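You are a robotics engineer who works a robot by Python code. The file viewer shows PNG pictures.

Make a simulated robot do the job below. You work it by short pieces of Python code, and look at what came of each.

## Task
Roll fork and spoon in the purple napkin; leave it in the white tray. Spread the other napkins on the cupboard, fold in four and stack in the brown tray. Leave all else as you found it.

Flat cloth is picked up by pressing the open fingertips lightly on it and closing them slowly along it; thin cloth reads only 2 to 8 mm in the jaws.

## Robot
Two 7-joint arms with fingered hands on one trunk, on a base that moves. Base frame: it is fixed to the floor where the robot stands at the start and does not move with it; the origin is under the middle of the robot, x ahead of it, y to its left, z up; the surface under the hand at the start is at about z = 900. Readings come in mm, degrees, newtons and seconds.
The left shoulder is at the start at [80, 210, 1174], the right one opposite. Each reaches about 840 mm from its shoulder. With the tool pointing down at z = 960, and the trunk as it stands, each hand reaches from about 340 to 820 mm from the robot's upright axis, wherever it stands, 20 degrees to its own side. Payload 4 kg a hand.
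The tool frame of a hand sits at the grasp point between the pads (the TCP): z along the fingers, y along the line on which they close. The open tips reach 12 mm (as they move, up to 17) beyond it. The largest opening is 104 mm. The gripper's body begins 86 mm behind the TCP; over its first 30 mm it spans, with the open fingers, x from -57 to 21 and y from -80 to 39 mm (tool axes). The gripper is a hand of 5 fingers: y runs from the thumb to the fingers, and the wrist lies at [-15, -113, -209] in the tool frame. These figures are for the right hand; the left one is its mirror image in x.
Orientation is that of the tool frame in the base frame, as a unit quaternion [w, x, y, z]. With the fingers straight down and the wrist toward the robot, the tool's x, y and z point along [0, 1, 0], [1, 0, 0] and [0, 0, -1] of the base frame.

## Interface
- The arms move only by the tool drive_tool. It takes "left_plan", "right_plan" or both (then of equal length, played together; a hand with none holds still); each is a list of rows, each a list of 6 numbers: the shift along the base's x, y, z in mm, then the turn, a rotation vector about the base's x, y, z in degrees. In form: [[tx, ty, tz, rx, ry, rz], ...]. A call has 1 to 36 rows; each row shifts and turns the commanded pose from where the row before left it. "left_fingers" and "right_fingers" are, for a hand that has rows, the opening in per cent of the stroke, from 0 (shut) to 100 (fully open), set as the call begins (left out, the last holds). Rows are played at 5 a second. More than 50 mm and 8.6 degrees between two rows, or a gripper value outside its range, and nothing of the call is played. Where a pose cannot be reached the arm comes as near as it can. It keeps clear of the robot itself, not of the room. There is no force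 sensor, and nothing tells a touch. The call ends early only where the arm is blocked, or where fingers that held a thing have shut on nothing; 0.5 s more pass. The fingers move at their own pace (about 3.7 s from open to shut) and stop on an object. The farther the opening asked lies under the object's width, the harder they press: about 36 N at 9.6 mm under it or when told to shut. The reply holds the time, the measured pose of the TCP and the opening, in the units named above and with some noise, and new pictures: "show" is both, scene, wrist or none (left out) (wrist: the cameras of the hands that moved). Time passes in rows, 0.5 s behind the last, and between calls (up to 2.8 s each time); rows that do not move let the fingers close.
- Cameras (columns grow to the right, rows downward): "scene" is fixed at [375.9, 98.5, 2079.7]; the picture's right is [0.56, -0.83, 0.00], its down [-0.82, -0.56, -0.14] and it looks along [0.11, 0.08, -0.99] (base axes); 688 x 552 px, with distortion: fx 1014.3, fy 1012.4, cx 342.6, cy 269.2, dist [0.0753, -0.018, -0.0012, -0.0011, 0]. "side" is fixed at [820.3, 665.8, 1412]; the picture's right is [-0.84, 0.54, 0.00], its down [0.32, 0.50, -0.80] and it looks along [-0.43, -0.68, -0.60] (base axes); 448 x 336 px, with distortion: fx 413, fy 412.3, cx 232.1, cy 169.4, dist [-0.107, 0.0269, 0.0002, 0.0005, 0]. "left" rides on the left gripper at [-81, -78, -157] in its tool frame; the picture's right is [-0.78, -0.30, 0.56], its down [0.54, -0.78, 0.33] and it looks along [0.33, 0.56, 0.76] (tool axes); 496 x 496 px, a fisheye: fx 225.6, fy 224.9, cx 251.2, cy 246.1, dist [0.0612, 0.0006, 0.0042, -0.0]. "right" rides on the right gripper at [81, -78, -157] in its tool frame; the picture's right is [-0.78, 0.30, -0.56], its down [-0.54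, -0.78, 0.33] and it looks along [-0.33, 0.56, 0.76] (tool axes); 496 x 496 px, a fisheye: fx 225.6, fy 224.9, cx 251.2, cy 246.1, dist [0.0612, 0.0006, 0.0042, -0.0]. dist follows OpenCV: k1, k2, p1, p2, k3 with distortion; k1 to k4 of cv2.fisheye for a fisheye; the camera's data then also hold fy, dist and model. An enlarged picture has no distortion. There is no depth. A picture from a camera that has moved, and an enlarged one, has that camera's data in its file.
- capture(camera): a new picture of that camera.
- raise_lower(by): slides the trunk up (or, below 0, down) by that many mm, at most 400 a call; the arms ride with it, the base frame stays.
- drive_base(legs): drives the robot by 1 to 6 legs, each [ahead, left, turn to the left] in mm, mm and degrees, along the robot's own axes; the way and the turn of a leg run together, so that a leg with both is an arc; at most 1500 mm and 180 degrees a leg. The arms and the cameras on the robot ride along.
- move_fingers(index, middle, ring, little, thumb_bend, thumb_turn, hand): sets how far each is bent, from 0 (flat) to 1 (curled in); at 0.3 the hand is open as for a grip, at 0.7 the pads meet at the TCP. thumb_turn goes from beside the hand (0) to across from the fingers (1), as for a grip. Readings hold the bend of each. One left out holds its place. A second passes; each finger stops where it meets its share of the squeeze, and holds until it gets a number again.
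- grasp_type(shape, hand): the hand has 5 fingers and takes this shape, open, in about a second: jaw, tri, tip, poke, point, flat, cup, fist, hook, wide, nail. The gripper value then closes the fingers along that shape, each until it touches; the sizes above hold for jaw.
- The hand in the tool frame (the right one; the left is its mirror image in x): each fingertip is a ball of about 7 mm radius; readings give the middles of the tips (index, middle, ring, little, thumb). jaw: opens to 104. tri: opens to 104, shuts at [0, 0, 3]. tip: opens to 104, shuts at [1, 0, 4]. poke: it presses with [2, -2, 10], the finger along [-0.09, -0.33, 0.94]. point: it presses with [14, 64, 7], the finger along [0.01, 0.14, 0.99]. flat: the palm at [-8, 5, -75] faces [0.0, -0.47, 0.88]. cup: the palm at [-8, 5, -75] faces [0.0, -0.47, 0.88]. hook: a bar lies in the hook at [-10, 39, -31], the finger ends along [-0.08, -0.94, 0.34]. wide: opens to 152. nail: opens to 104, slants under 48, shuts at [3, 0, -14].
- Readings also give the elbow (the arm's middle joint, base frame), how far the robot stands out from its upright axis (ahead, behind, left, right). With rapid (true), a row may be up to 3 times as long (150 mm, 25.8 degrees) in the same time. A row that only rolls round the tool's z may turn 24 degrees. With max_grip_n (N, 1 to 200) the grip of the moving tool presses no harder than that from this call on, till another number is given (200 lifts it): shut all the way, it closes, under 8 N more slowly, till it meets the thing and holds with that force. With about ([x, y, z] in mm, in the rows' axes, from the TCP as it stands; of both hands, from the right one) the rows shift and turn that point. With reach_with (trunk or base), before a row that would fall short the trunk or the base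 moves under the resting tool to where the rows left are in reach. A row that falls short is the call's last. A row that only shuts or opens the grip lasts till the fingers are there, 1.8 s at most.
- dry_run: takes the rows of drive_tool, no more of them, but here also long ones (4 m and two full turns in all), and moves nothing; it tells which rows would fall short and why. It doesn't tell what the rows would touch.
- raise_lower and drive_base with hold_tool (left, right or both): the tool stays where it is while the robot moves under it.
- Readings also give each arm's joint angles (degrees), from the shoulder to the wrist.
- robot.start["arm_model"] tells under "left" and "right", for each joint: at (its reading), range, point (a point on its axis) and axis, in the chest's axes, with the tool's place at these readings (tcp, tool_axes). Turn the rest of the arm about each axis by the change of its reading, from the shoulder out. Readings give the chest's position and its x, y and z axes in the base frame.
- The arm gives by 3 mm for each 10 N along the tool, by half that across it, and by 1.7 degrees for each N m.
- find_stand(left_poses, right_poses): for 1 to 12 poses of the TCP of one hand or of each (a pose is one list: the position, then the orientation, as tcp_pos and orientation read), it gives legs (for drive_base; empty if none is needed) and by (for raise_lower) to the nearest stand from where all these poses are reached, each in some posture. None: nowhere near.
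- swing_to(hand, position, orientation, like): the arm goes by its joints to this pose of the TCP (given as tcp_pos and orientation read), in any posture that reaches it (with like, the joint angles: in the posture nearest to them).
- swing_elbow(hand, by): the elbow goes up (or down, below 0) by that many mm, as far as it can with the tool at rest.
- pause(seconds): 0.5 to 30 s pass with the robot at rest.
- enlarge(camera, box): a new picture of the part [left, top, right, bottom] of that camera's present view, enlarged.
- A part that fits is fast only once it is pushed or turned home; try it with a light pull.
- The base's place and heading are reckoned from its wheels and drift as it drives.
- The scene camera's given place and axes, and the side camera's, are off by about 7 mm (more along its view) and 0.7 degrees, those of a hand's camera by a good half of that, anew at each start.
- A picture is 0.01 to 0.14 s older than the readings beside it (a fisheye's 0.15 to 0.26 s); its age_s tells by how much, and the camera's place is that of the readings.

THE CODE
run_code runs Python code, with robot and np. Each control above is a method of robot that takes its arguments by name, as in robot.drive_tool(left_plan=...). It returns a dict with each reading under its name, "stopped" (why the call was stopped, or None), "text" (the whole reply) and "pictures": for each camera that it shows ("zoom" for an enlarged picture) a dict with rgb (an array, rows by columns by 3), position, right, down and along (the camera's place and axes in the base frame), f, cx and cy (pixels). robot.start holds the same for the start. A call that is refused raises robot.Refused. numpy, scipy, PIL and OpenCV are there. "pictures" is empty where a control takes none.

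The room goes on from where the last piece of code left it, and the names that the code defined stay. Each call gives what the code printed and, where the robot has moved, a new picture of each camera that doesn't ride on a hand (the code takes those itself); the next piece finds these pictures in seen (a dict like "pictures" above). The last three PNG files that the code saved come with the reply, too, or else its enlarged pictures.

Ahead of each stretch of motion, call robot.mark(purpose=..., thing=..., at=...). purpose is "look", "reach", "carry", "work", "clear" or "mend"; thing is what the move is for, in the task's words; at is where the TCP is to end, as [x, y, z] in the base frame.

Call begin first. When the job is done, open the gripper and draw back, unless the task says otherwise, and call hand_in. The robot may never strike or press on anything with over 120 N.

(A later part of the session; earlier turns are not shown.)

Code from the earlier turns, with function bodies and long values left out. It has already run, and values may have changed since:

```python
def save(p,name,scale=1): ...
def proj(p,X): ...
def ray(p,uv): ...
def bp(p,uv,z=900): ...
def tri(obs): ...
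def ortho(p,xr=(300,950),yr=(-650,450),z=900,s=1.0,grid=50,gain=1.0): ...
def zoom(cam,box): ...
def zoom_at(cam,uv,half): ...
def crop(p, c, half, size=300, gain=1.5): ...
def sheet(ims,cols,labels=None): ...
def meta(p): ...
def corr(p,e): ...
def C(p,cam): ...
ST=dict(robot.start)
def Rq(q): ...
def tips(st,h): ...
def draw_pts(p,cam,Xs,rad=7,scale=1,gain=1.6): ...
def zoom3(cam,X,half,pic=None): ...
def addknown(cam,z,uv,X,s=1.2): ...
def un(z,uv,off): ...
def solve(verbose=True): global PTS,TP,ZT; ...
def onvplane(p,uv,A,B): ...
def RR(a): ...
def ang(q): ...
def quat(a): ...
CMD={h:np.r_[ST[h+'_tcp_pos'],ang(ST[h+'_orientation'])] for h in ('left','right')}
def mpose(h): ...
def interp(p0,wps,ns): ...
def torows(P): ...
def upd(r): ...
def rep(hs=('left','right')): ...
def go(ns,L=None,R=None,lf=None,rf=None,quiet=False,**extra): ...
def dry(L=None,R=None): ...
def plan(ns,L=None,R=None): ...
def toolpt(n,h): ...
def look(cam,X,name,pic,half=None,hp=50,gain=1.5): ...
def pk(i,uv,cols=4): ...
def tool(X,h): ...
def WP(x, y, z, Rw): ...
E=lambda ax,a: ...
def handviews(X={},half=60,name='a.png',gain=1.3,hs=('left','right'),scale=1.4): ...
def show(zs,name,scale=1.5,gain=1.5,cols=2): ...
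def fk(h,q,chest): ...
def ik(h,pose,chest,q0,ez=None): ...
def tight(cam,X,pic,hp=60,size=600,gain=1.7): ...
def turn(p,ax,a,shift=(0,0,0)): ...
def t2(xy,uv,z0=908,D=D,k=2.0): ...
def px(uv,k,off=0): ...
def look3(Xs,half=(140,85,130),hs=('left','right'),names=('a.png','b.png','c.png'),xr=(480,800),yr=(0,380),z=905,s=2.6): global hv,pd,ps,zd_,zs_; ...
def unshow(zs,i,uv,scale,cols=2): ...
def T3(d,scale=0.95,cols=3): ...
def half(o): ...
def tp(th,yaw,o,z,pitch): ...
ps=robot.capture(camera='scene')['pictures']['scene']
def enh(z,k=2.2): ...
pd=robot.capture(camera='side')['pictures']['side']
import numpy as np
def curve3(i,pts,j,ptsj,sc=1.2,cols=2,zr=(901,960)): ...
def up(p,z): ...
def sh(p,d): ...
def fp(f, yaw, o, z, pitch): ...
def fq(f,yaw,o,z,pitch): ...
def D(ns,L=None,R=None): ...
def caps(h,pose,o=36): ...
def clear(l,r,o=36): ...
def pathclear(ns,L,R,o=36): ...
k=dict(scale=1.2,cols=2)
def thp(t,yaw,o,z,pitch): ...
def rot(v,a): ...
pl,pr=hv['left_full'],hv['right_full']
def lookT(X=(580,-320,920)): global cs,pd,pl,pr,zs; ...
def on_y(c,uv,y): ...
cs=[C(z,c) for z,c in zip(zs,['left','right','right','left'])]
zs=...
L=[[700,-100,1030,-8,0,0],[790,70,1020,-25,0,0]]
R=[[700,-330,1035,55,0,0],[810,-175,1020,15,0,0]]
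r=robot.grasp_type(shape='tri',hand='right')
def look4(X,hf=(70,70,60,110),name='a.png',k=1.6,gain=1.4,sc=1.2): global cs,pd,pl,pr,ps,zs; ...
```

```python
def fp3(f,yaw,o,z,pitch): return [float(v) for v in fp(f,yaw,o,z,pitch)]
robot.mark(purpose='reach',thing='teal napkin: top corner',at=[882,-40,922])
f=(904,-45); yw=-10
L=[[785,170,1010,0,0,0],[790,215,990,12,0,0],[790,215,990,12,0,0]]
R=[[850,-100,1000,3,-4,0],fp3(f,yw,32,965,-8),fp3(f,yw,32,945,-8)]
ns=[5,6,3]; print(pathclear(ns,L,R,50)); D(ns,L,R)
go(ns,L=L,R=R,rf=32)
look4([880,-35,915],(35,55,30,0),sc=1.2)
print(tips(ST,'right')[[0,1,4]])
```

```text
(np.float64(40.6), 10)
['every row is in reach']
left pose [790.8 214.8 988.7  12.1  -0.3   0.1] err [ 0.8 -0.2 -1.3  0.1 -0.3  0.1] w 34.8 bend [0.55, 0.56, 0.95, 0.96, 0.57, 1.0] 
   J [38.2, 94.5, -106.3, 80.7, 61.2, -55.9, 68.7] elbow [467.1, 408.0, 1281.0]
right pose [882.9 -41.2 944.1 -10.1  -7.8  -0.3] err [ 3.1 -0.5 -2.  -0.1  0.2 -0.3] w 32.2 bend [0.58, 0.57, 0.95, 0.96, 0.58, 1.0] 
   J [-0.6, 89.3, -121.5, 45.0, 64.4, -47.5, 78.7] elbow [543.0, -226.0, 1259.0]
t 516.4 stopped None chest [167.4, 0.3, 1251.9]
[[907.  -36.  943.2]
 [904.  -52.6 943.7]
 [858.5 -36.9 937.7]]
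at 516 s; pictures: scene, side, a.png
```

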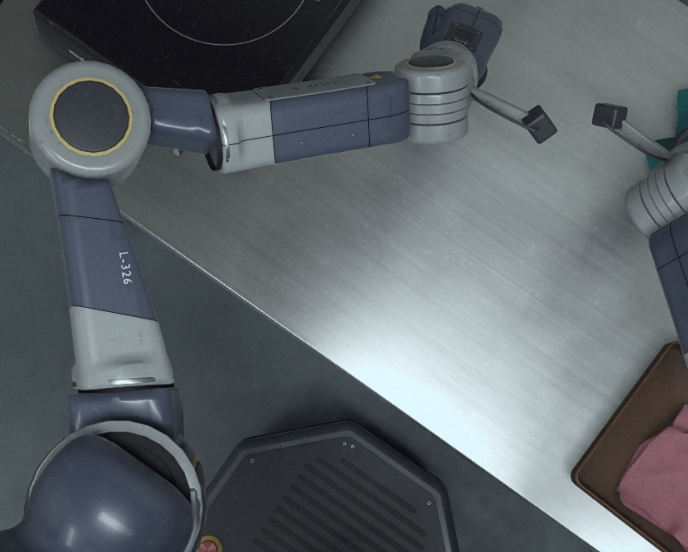

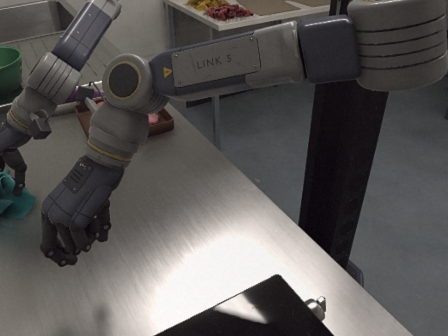

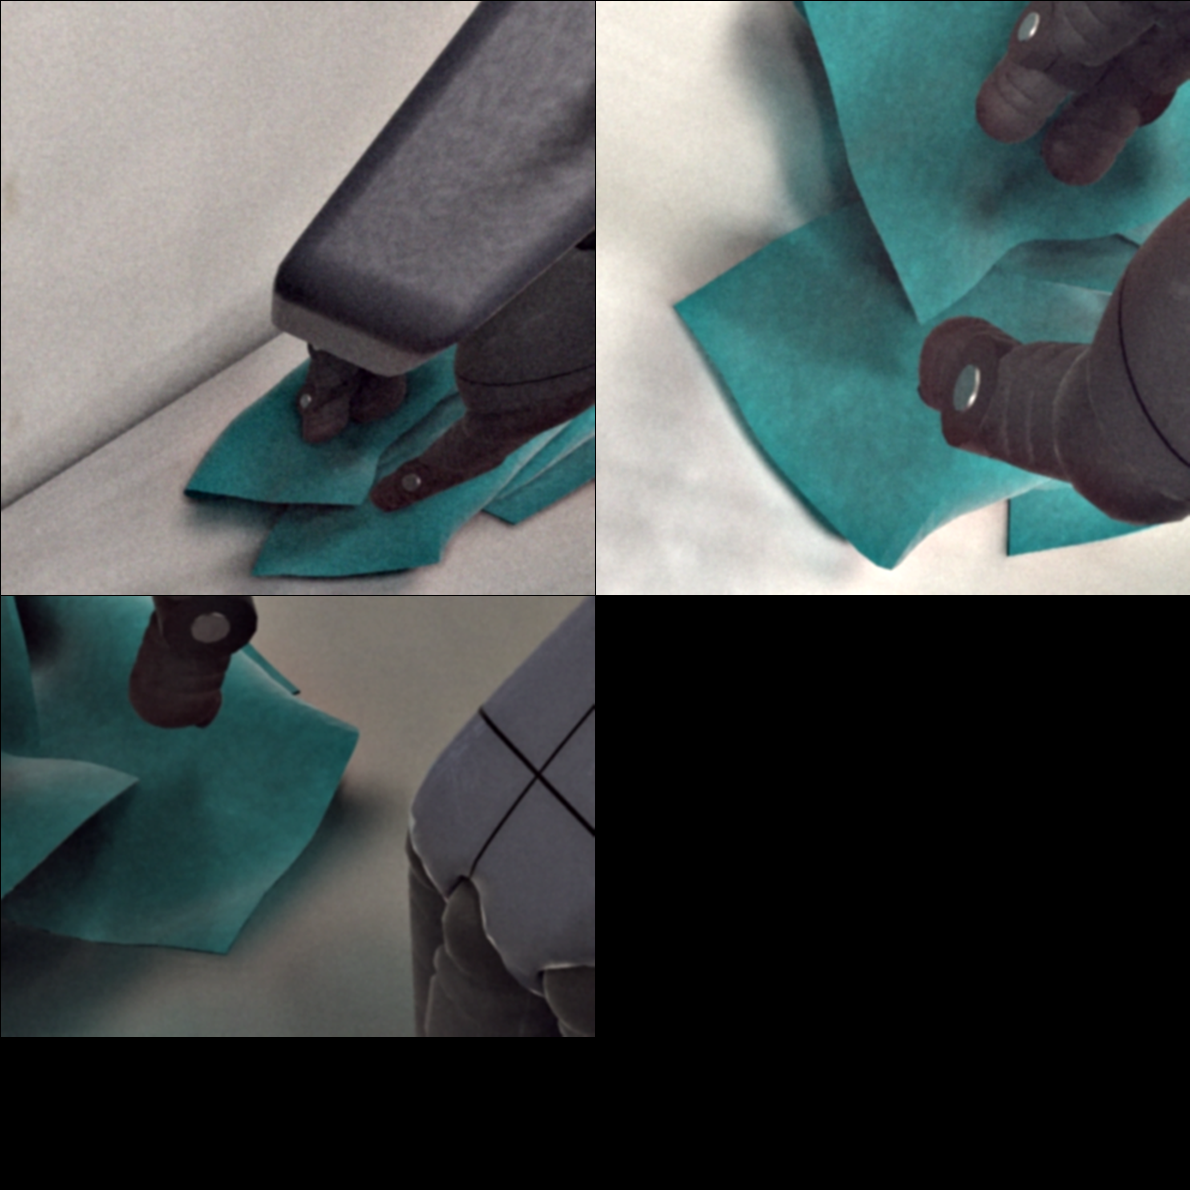

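```python
f=(902,-43)
go([4],R=[fp3(f,yw,32,925.5,-10)])
look4([880,-35,915],(25,45,24,0),sc=1.2)
print(tips(ST,'right')[[0,1,4]])
```

```text
right pose [880.5 -39.5 924.1 -10.2  -9.8  -0.1] err [ 2.7 -0.8 -1.6 -0.2  0.2 -0.1] w 32.2 bend [0.58, 0.57, 0.95, 0.96, 0.58, 1.0] 
   J [-1.1, 87.1, -123.2, 45.5, 59.0, -46.1, 84.8] elbow [543.0, -222.0, 1248.0]
t 517.6 stopped None chest [167.3, 0.3, 1251.9]
[[904.7 -34.3 924. ]
 [901.6 -50.9 924.5]
 [856.4 -35.2 916.8]]
at 518 s; pictures: scene, side, a.png
```

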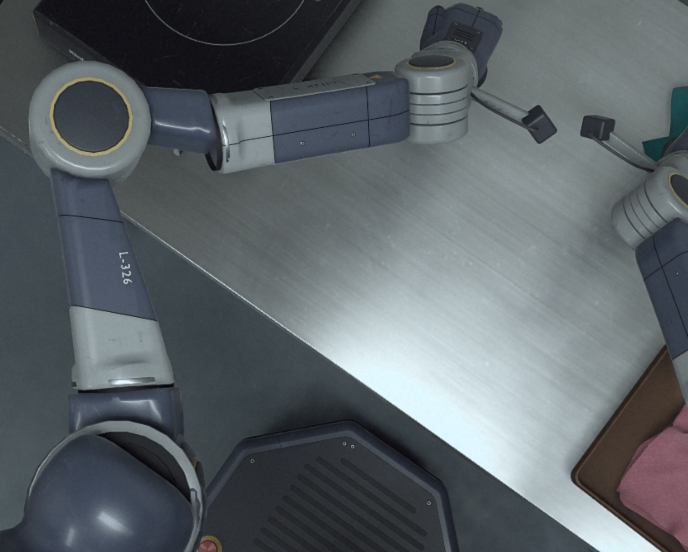

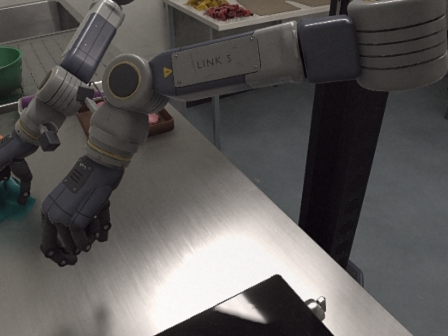

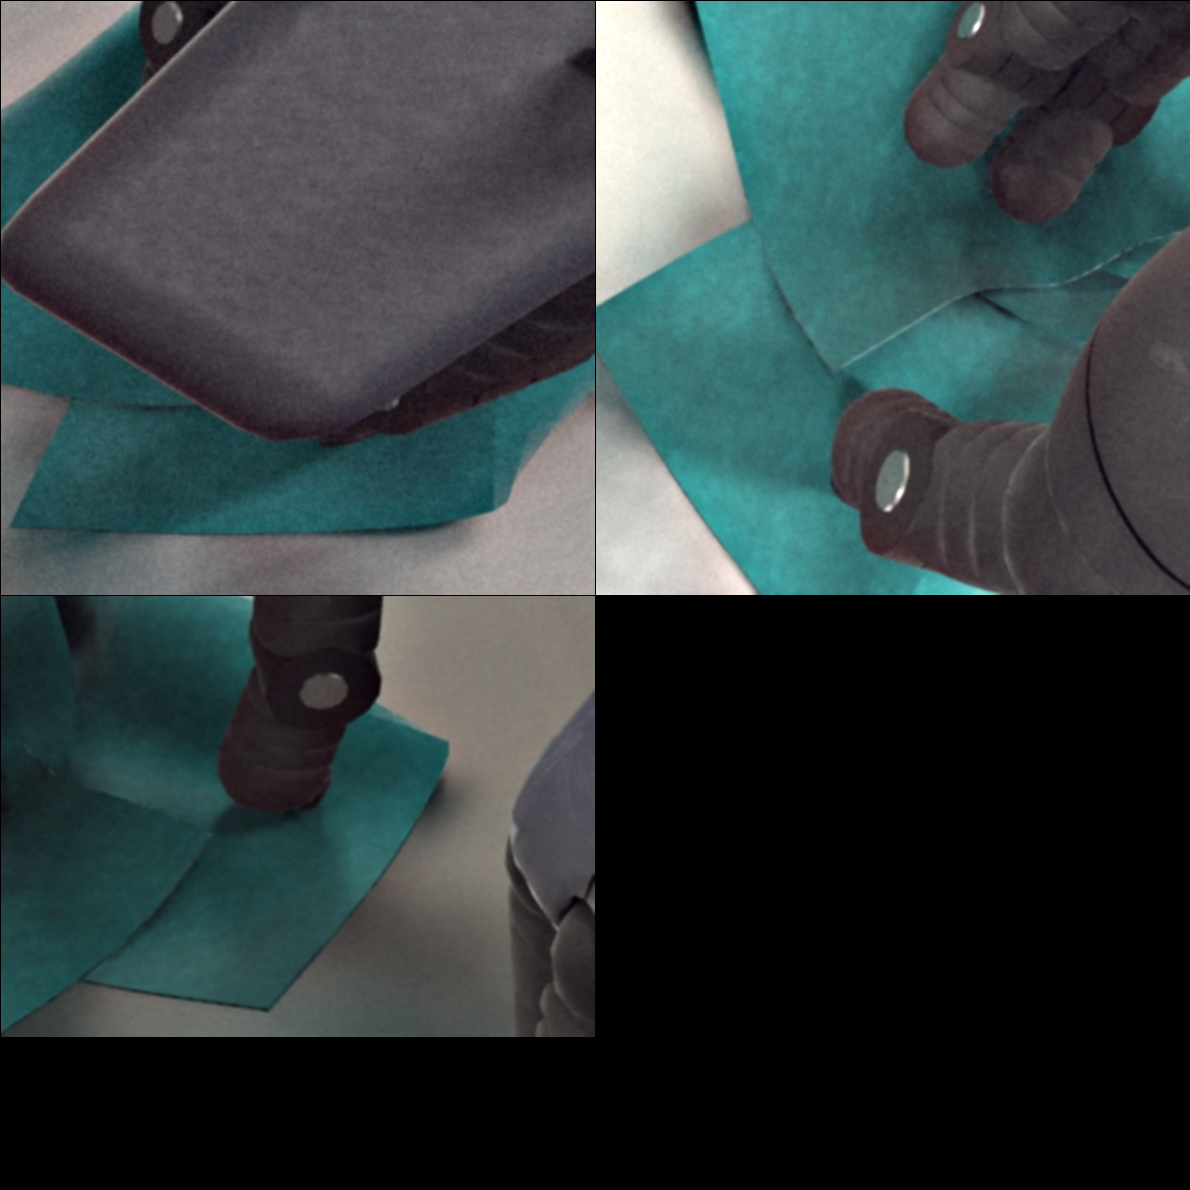

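```python
print(T3({1:(838,372),2:(212,832)},**k), T3({1:(752,220),2:(88,978)},**k), T3({1:(975,292),2:(80,790)},**k))
```

```text
(array([867.4, -29.1, 911.1]), [0.8, 0.8]) (array([890.8, -17. , 900.7]), [0.6, 0.6]) (array([884.3, -48.7, 914.1]), [0.3, 0.3])
at 518 s; pictures: none, as the robot has not moved
```

```python
def thp3(t,yaw,o,z,pitch): return [float(v) for v in thp(t,yaw,o,z,pitch)]
go([3],R=[thp3((852,-31),yw,32,913.3,-21)],quiet=True)
go([3,3,2],R=[thp3((868,-33),yw,16,913.5,-21),thp3((884,-36),yw,0,919,-19),thp3((884,-36),yw,0,919,-19)],rf=0,max_grip_n=8)
robot.mark(purpose='work',thing='teal napkin: lift the corner to open the heap',at=[900,-120,1040])
go([4],R=[[897,-48,965,-8,-14,0]])
look4([880,-35,930],(50,75,45,0),sc=1.2)
```

```text
right pose [892.3 -37.4 924.1 -10.1 -18.9  -0. ] err [ 2.7 -0.4 -1.4 -0.1  0.1 -0. ] w 0.0 bend [0.7, 0.71, 0.97, 0.97, 0.7, 1.0] 
   J [-1.1, 84.0, -122.3, 47.2, 40.8, -47.6, 98.0] elbow [542.0, -223.0, 1231.0]
t 520.6 stopped None chest [167.3, 0.4, 1252.1]
right pose [899.7 -48.7 963.4  -7.9 -14.    0.1] err [ 2.7 -0.7 -1.6  0.1  0.   0.1] w 0.0 bend [0.71, 0.71, 0.97, 0.99, 0.7, 1.0] 
   J [2.4, 88.8, -118.4, 47.9, 52.8, -45.8, 82.9] elbow [541.0, -241.9, 1257.0]
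t 522.0 stopped None chest [167.4, 0.4, 1253.5]
at 523 s; pictures: scene, side, a.png
```

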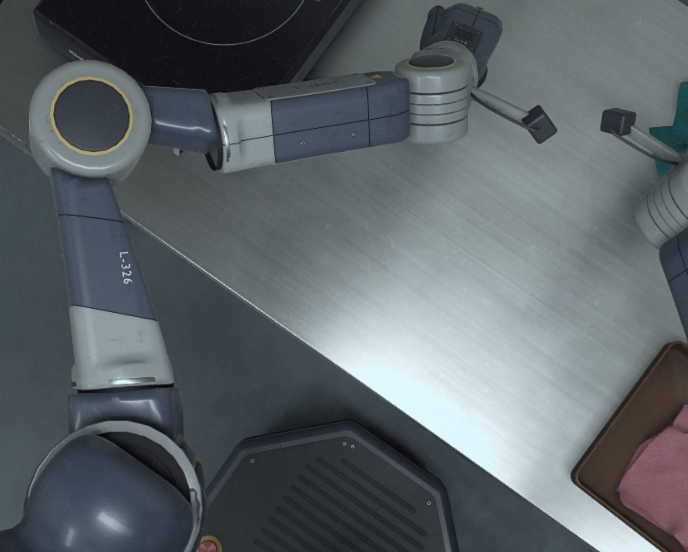

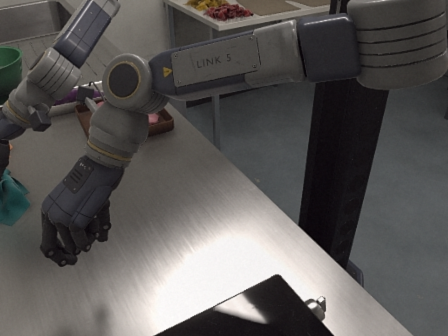

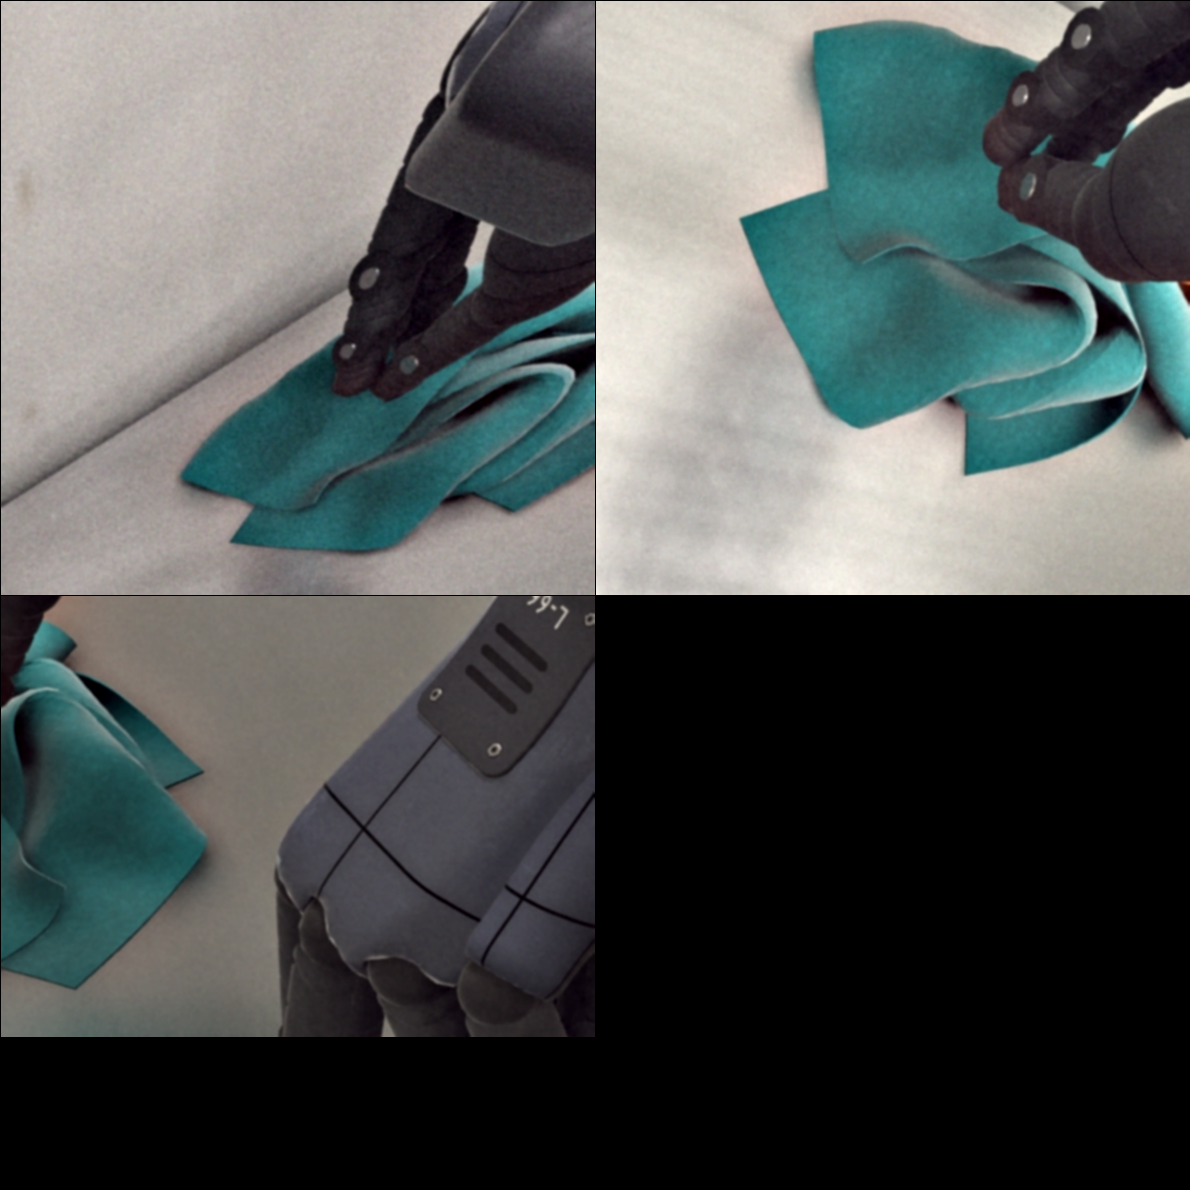

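```python
T1=T3({0:(231,542),1:(740,218),2:(76,988)},**k); print(T1)
print('cross',T3({0:(256,503),1:(829,189)},**k),'T2',T3({1:(862,262),2:(65,888)},**k),'e13',T3({0:(385,548),1:(860,428),2:(207,848)},**k))
chest=np.array(ST['chest position'])
for p in ([872,0,911,20,0,0],[872,0,911,35,0,0],[872,0,911,45,0,0],[640,120,1300,0,-30,0],[640,120,1300,0,0,0],[640,120,1300,0,-20,-30],[640,120,1300,0,-20,30]):
    print(p,ik('left',np.array(p,float),chest,ST['left_joint angles']))
for p in ([640,60,1010,0,0,90],[640,60,1010,0,0,60],[640,60,1010,0,0,-90]):
    print(p,np.round(RR(p[3:]).as_matrix().T,1).tolist(),ik('right',np.array(p,float),chest,[30,60,-90,90,0,-30,0]))
```

```text
(array([887.7,   7.2, 900.9]), [0.8, 0.5, 0.3])
cross (array([901.5, -11.9, 908.8]), [0.5, 0.5]) T2 (array([882.5, -26.6, 910.4]), [0.1, 0.1]) e13 (array([844.9, -39.9, 898.4]), [1.5, 1.4, 0.6])
[872, 0, 911, 20, 0, 0] (array([ -13.,   79., -105.,   22.,   64.,  -57.,   71.]), 0.0, array([ 537.,  159., 1204.]))
[872, 0, 911, 35, 0, 0] (array([ -25.,   77., -102.,    2.,   65.,  -63.,   76.]), 1.6, array([ 519.,  100., 1192.]))
[872, 0, 911, 45, 0, 0] (array([-26.,  77., -99.,   2.,  60., -66.,  85.]), 12.0, array([ 517.,   97., 1191.]))
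[640, 120, 1300, 0, -30, 0] (array([ 53., 120., -59., 120.,  66., -82.,  78.]), 0.0, array([ 389.,  430., 1397.]))
[640, 120, 1300, 0, 0, 0] (array([ 44., 124., -63.,  92.,  95., -92.,  57.]), 0.0, array([ 415.,  398., 1415.]))
[640, 120, 1300, 0, -20, -30] (array([ 65., 101., -54., 115.,  83., -62.,  66.]), 0.0, array([ 355.,  484., 1300.]))
[640, 120, 1300, 0, -20, 30] (array([  24.,  124.,  -73.,  103.,   63., -113.,   63.]), 0.0, array([ 467.,  328., 1418.]))
[640, 60, 1010, 0, 0, 90] [[0.0, 0.0, 1.0], [1.0, 0.0, 0.0], [0.0, 1.0, -0.0]] (array([ 51.,   5., -68.,  92.,  89., -37.,   7.]), 0.0, array([ 241., -235.,  954.]))
[640, 60, 1010, 0, 0, 60] [[0.0, 0.5, 0.9], [1.0, 0.0, 0.0], [0.0, 0.9, -0.5]] (array([ 43.,  23., -73., 106.,  38., -46.,  56.]), 0.0, array([ 315., -301.,  975.]))
[640, 60, 1010, 0, 0, -90] [[0.0, 0.0, -1.0], [1.0, 0.0, 0.0], [0.0, -1.0, -0.0]] (array([ -59.,   68.,  -89.,    2.,    7., -111.,   24.]), 1.9, array([ 406.,   15., 1139.]))
at 523 s; pictures: none, as the robot has not moved
```

```python
for yw in (40,47,52,56):
    p=tp((870,-26),yw,34,910,-0.5); print(yw,np.round(p,0)); D([4,3],R=[up(p,950),p])
print(clear(CMD['left'],tp((870,-26),47,34,910,-0.5)))
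```

```text
40 [889. -10. 910.  40.  -0.   0.]
['every row is in reach']
47 [887.  -8. 910.  47.  -0.   0.]
['right hand would fall short: row 7 (row 7: joint 4 at its end (1 is at the shoulder); short by 10.0 mm and 0.0 degrees; the last pose is in reach with the trunk moved by -50.0 mm; with reach_with the robot looks for a place from which the rows are in reach)']
52 [886.  -6. 910.  52.  -0.   0.]
['right hand would fall short: row 5, 6, 7 (row 5: joint 4 at its end (1 is at the shoulder); short by 13.0 mm and 0.0 degrees; the last pose is in reach with the trunk moved by -50.0 mm; with reach_with the robot looks for a place from which the rows are in reach)']
56 [884.  -5. 910.  56.  -0.   0.]
['right hand would fall short: row 5, 6, 7 (row 5: joint 4 at its end (1 is at the shoulder); short by 13.0 mm and 2.0 degrees; the last pose is in reach with the trunk moved by -100.0 mm; with reach_with the robot looks for a place from which the rows are in reach)']
(np.float64(109.5), 14, 14)
at 523 s; pictures: scene, side
```

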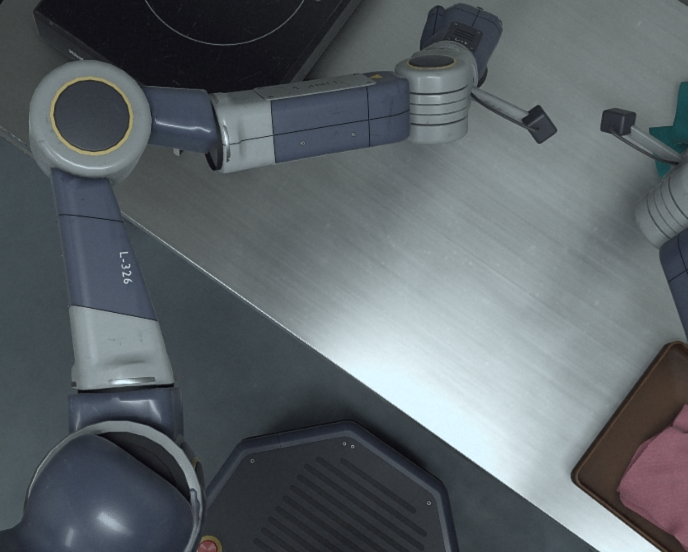

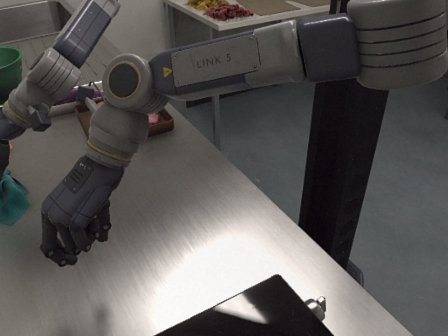

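```python
robot.mark(purpose='reach',thing='teal napkin: flat corner',at=[885,-6,910])
yw=40; t0=(868,-20)
p=tp(t0,yw,34,910,-0.5)
go([7,3,1],R=[up(p,945),up(p,915),p],rf=34,quiet=True)
t1=(840,2); yw=48
go([4],R=[tp(t1,yw,34,909.8,-0.5)])
look4([860,0,905],(35,65,45,0),sc=1.2)
```

```text
right pose [861.3  20.4 912.8  48.1  -0.3  -0.4] err [ 4.5 -0.3  3.   0.1  0.2 -0.4] w 34.4 bend [0.57, 0.57, 0.95, 0.96, 0.58, 1.0] 
   J [-2.5, 76.9, -89.9, 22.6, 103.9, -44.2, -32.5] elbow [535.0, -219.0, 1184.0]
t 527.0 stopped None chest [166.3, 0.2, 1252.3]
at 527 s; pictures: scene, side, a.png
```

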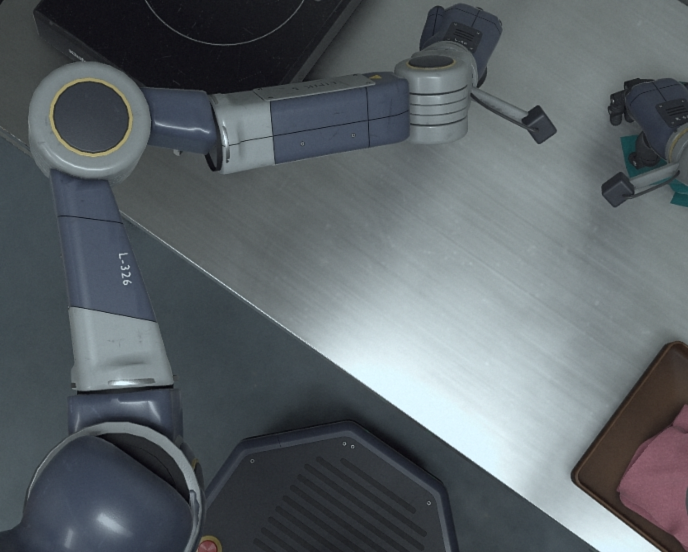

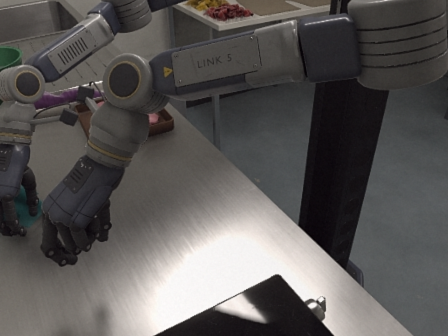

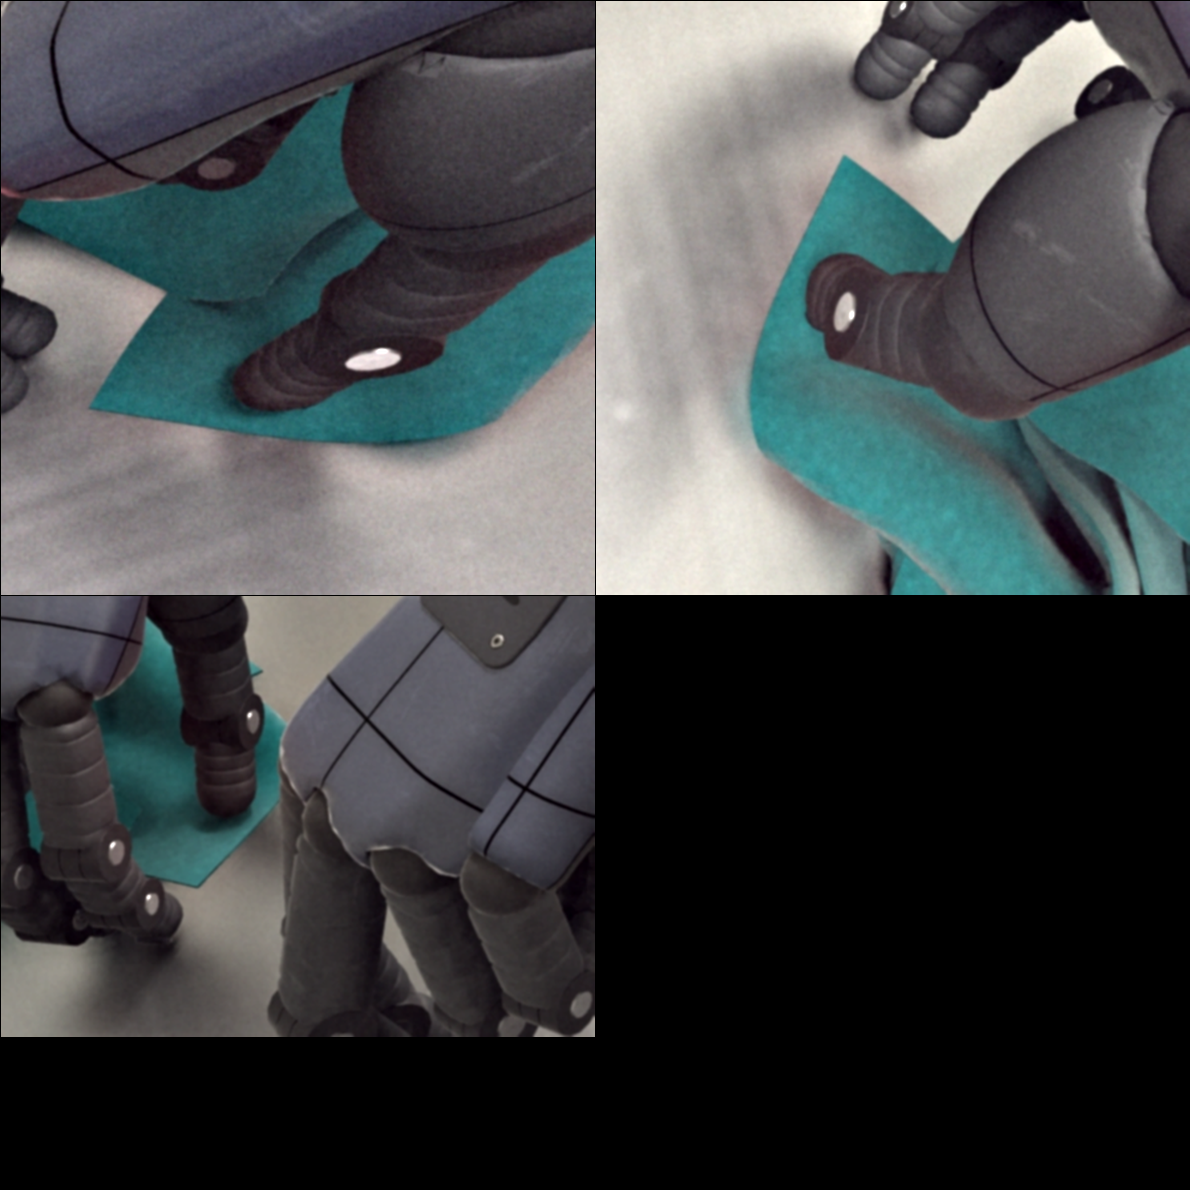

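```python
go([5],R=[tp(t1,yw,12,910.2,-0.4)],rf=12,max_grip_n=8)
r2=tp(t1,yw,1,910.7,-0.3)
go([3,2],R=[r2,r2],rf=0,max_grip_n=8)
robot.mark(purpose='work',thing='teal napkin: lift it by the corner',at=[660,-40,1290])
go([2,3],R=[up(r2,922),[838,4,970,45,0,0]])
look4([850,0,940],(55,75,45,0),sc=1.2)
```

```text
right pose [852.9  13.  910.5  48.1  -0.6  -0.3] err [ 3.7  0.8  0.3  0.1 -0.2 -0.3] w 12.9 bend [0.7, 0.7, 0.98, 0.99, 0.65, 1.0] 
   J [1.7, 76.6, -91.4, 29.3, 102.0, -42.9, -29.1] elbow [533.0, -240.0, 1183.0]
t 528.6 stopped None chest [167.0, 0.5, 1252.2]
right pose [848.4   8.9 910.9  48.1  -0.3  -0. ] err [ 3.   0.9  0.2  0.1  0.  -0. ] w 8.5 bend [0.7, 0.7, 1.0, 1.0, 0.67, 1.0] 
   J [3.2, 76.6, -91.9, 31.6, 101.2, -42.9, -27.8] elbow [533.0, -248.0, 1184.0]
t 529.8 stopped None chest [166.8, 0.3, 1252.2]
right pose [840.2   3.2 968.1  45.    0.3   0.1] err [ 2.2 -0.8 -1.9 -0.   0.3  0.1] w 8.5 bend [0.7, 0.7, 1.0, 1.0, 0.67, 1.0] 
   J [8.2, 83.9, -95.5, 42.8, 98.4, -45.7, -14.1] elbow [535.0, -274.0, 1223.0]
t 531.3 stopped None chest [167.4, 0.3, 1252.7]
at 531 s; pictures: scene, side, a.png
```

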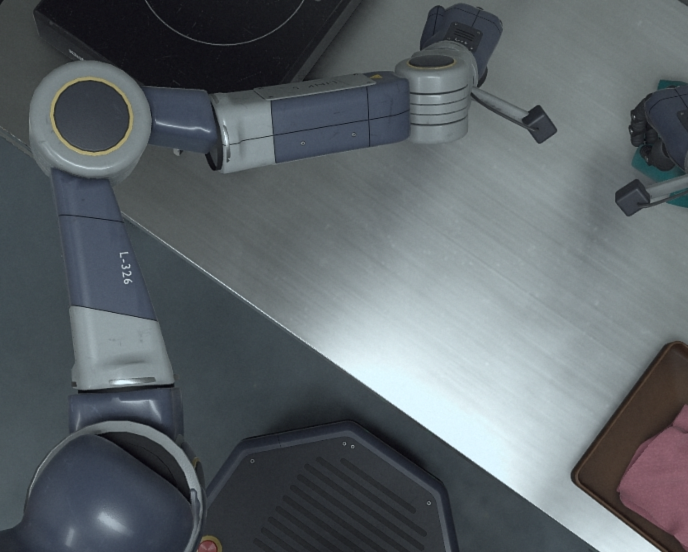

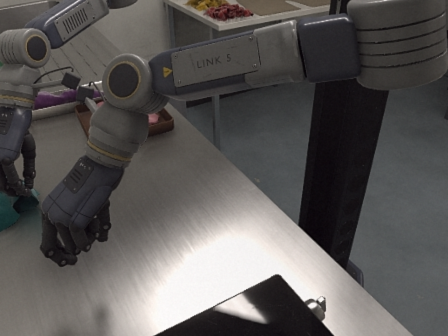

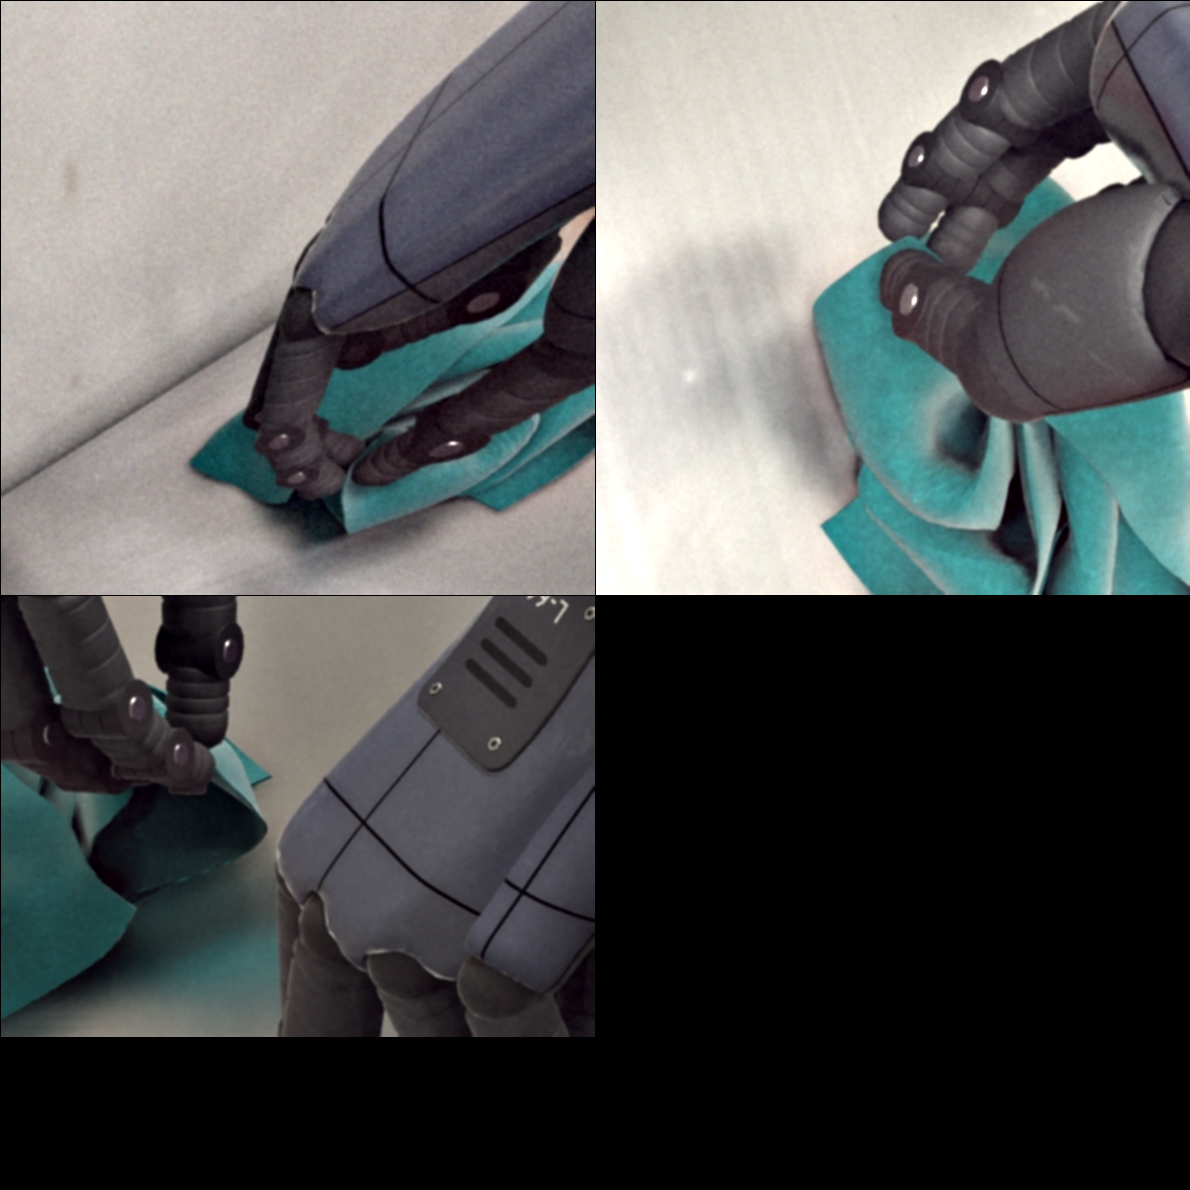

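```python
R=[[800,10,1090,35,-8,10],[720,0,1220,15,-18,25],[665,-10,1285,5,-20,30]]
L=[[730,245,1005,8,0,-15],[660,255,1020,4,0,-40],[630,250,1025,0,0,-55]]
ns=[6,6,5]; print(pathclear(ns,L,R,36)); D(ns,L,R)
go(ns,L=L,R=R,lf=60)
look4([665,-10,1060],(150,90,130,90),sc=1.2)
```

```text
(np.float64(66.9), 0)
['every row is in reach']
left pose [ 630.6  249.8 1024.1    0.3    0.2  -55. ] err [ 0.6 -0.2 -0.9  0.3  0.2 -0. ] w 62.9 bend [0.46, 0.46, 0.95, 0.96, 0.46, 0.99] 
   J [91.2, 65.0, -93.9, 96.7, 116.6, -47.1, 4.8] elbow [218.0, 481.0, 1128.0]
right pose [ 667.3  -10.8 1283.6    5.3  -20.    29.9] err [ 2.3 -0.8 -1.4  0.3  0.  -0.1] w 8.5 bend [0.7, 0.7, 1.0, 1.0, 0.67, 1.0] 
   J [41.1, 101.1, -61.7, 108.9, 68.2, -63.9, 76.3] elbow [453.0, -419.0, 1303.0]
t 535.0 stopped None chest [165.5, 0.2, 1253.9]
at 536 s; pictures: scene, side, a.png
```

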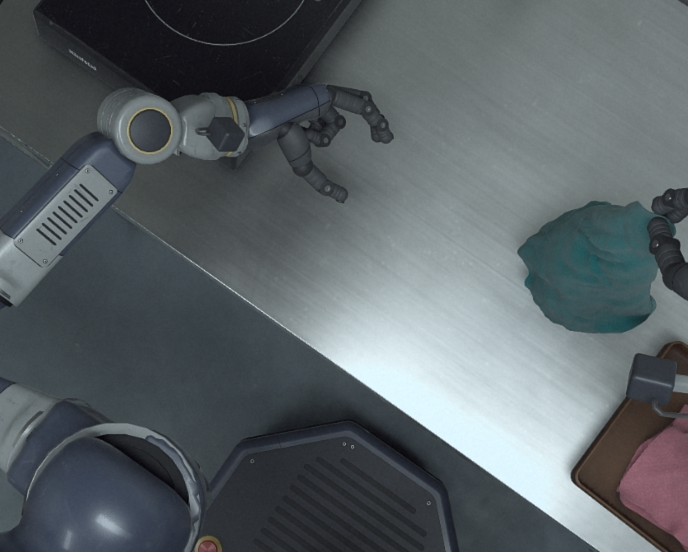

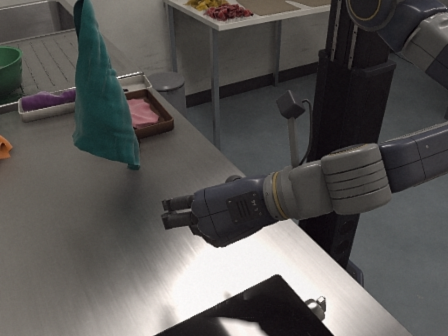

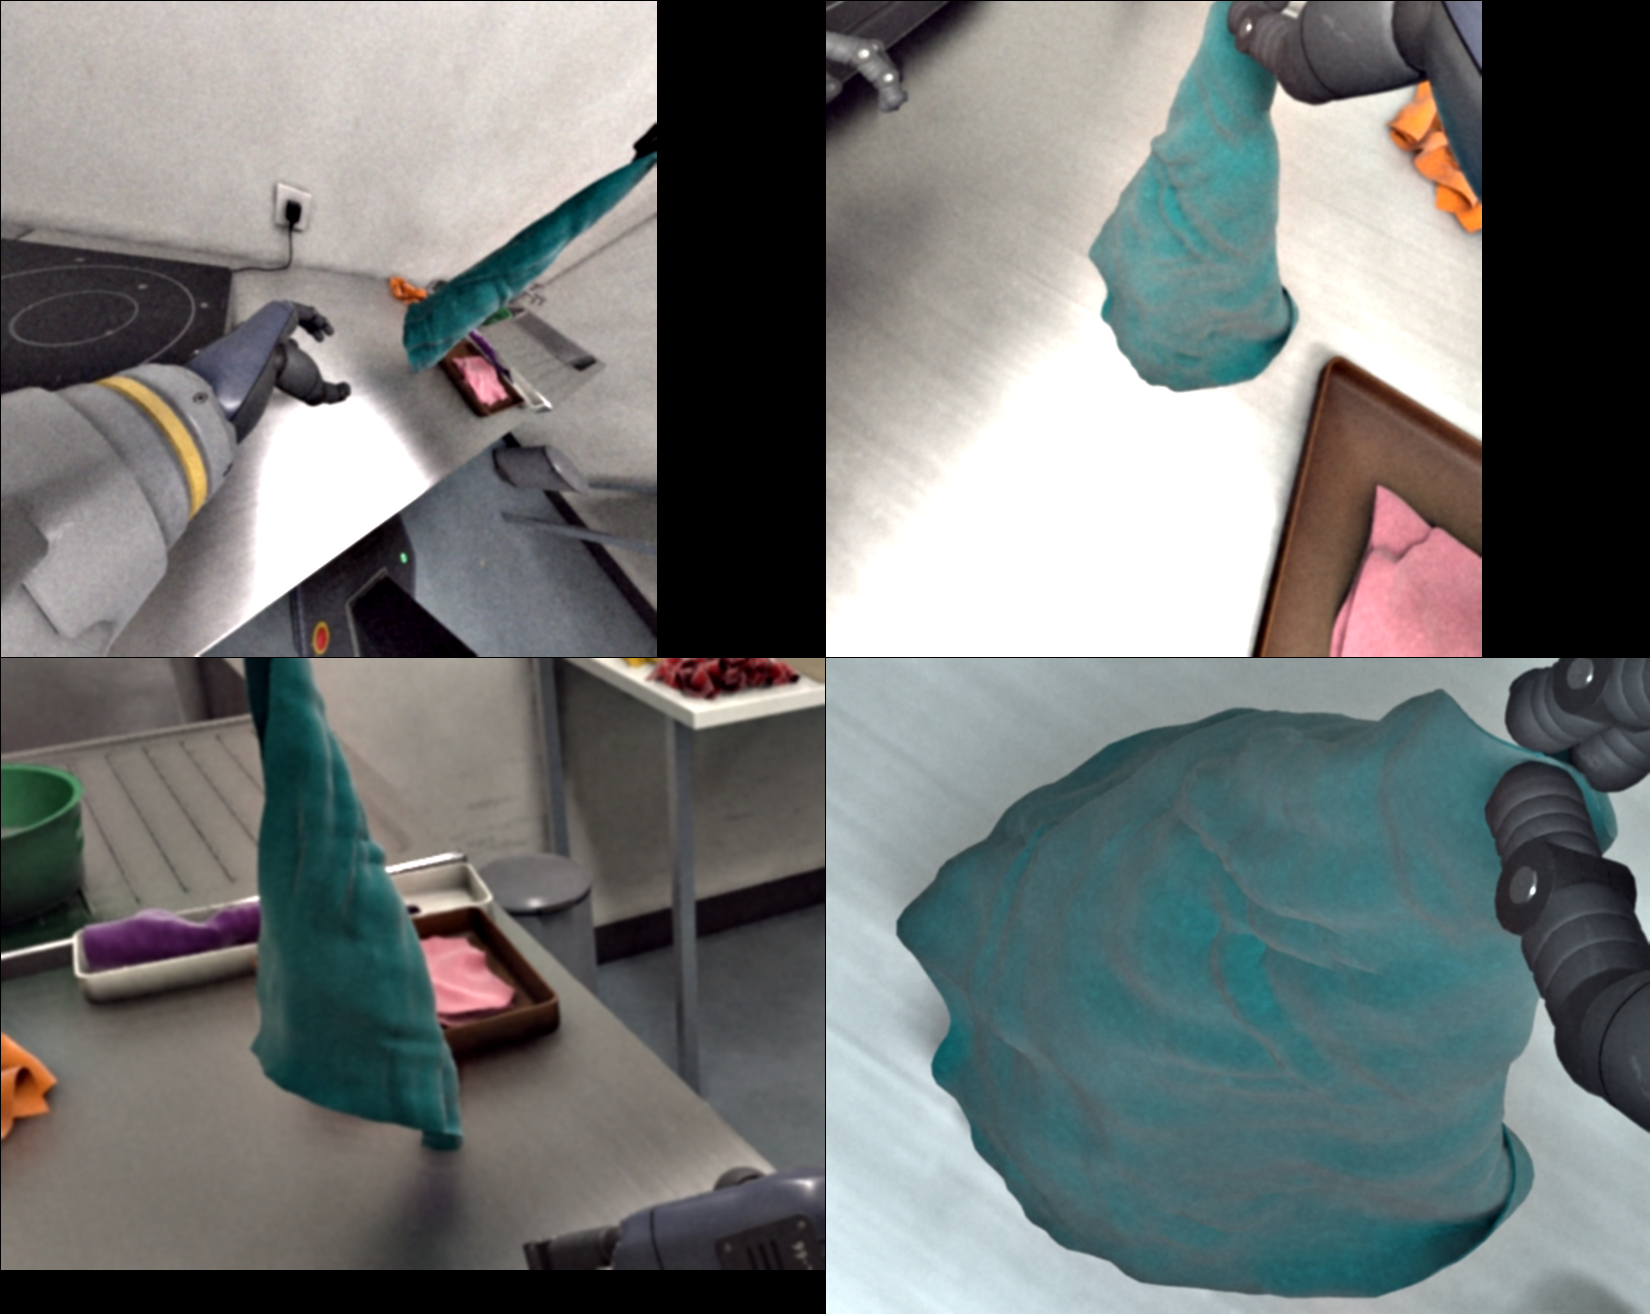

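```python
chest=np.array(ST['chest position'])
for p in ([660,-10,1295,115,-25,0],[660,-10,1295,115,-25,20],[660,-10,1295,115,-25,-20],[640,-10,1295,130,-30,-10],[640,-10,1295,130,-30,10]):
    print(p,ik('right',np.array(p,float),chest,[40,100,-70,80,110,-60,-40])); D([8],R=[p])
```

```text
[660, -10, 1295, 115, -25, 0] (array([  15.,   98.,  -57.,   43.,  135., -103.,  -64.]), 0.0, array([ 527., -305., 1288.]))
['every row is in reach']
[660, -10, 1295, 115, -25, 20] (array([   5.,  107.,  -89.,   22.,  164., -115.,  -66.]), 13.7, array([ 528., -257., 1339.]))
['right hand would fall short: row 8 (row 8: joint 5, 6 at its end (1 is at the shoulder); short by 1.0 mm and 7.0 degrees; the last pose is in reach with the trunk moved by 100.0 mm; with reach_with the robot looks for a place from which the rows are in reach)']
[660, -10, 1295, 115, -25, -20] (array([ 28.,  93., -55.,  67., 131., -83., -67.]), 0.0, array([ 500., -368., 1260.]))
['every row is in reach']
[640, -10, 1295, 130, -30, -10] (array([  15.,   95.,  -53.,   46.,  138., -105.,  -74.]), 0.0, array([ 528., -307., 1266.]))
['every row is in reach']
[640, -10, 1295, 130, -30, 10] (array([   8.,  105.,  -83.,   29.,  164., -115.,  -75.]), 17.2, array([ 528., -272., 1329.]))
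['right hand would fall short: row 7, 8 (row 7: joint 6 at its end (1 is at the shoulder); short by 1.0 mm and 5.0 degrees; the last pose is in reach with the trunk moved by 150.0 mm; with reach_with the robot looks for a place from which the rows are in reach)']
at 538 s; pictures: scene, side
```

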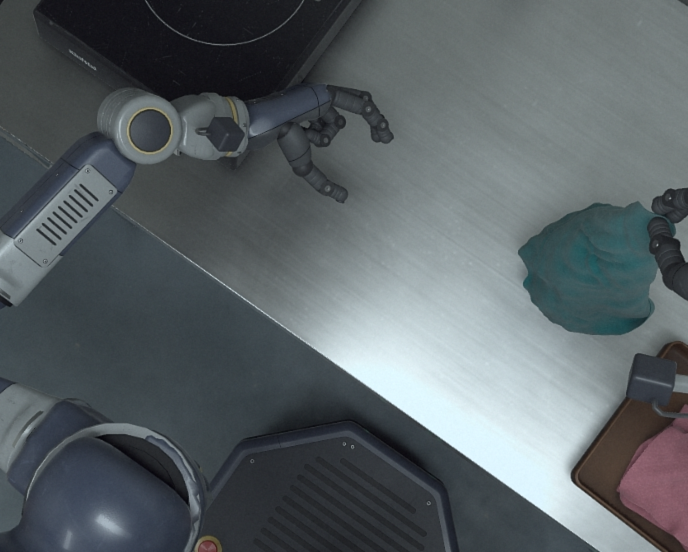

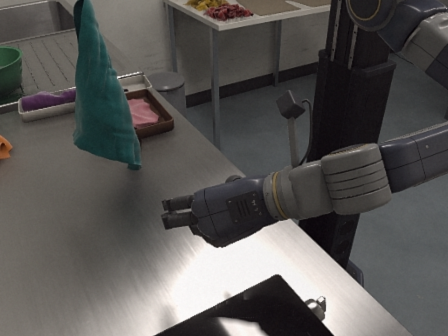

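```python
robot.mark(purpose='work',thing='teal napkin: turn its side corners toward the left hand',at=[650,0,1297])
go([14],R=[[650,0,1297,118,-22,-5]])
look4([650,10,1040],(110,100,95,90),sc=1.2,k=2.0,gain=1.6)
```

```text
right pose [ 652.6   -0.3 1296.4  118.   -21.6   -4.7] err [ 2.6 -0.3 -0.6  0.   0.4  0.3] w 8.5 bend [0.7, 0.7, 1.0, 1.0, 0.67, 1.0] 
   J [12.8, 95.1, -45.1, 48.7, 122.2, -104.3, -61.7] elbow [532.0, -292.0, 1267.0]
t 542.6 stopped None chest [166.0, 0.6, 1254.5]
at 543 s; pictures: scene, side, a.png
```

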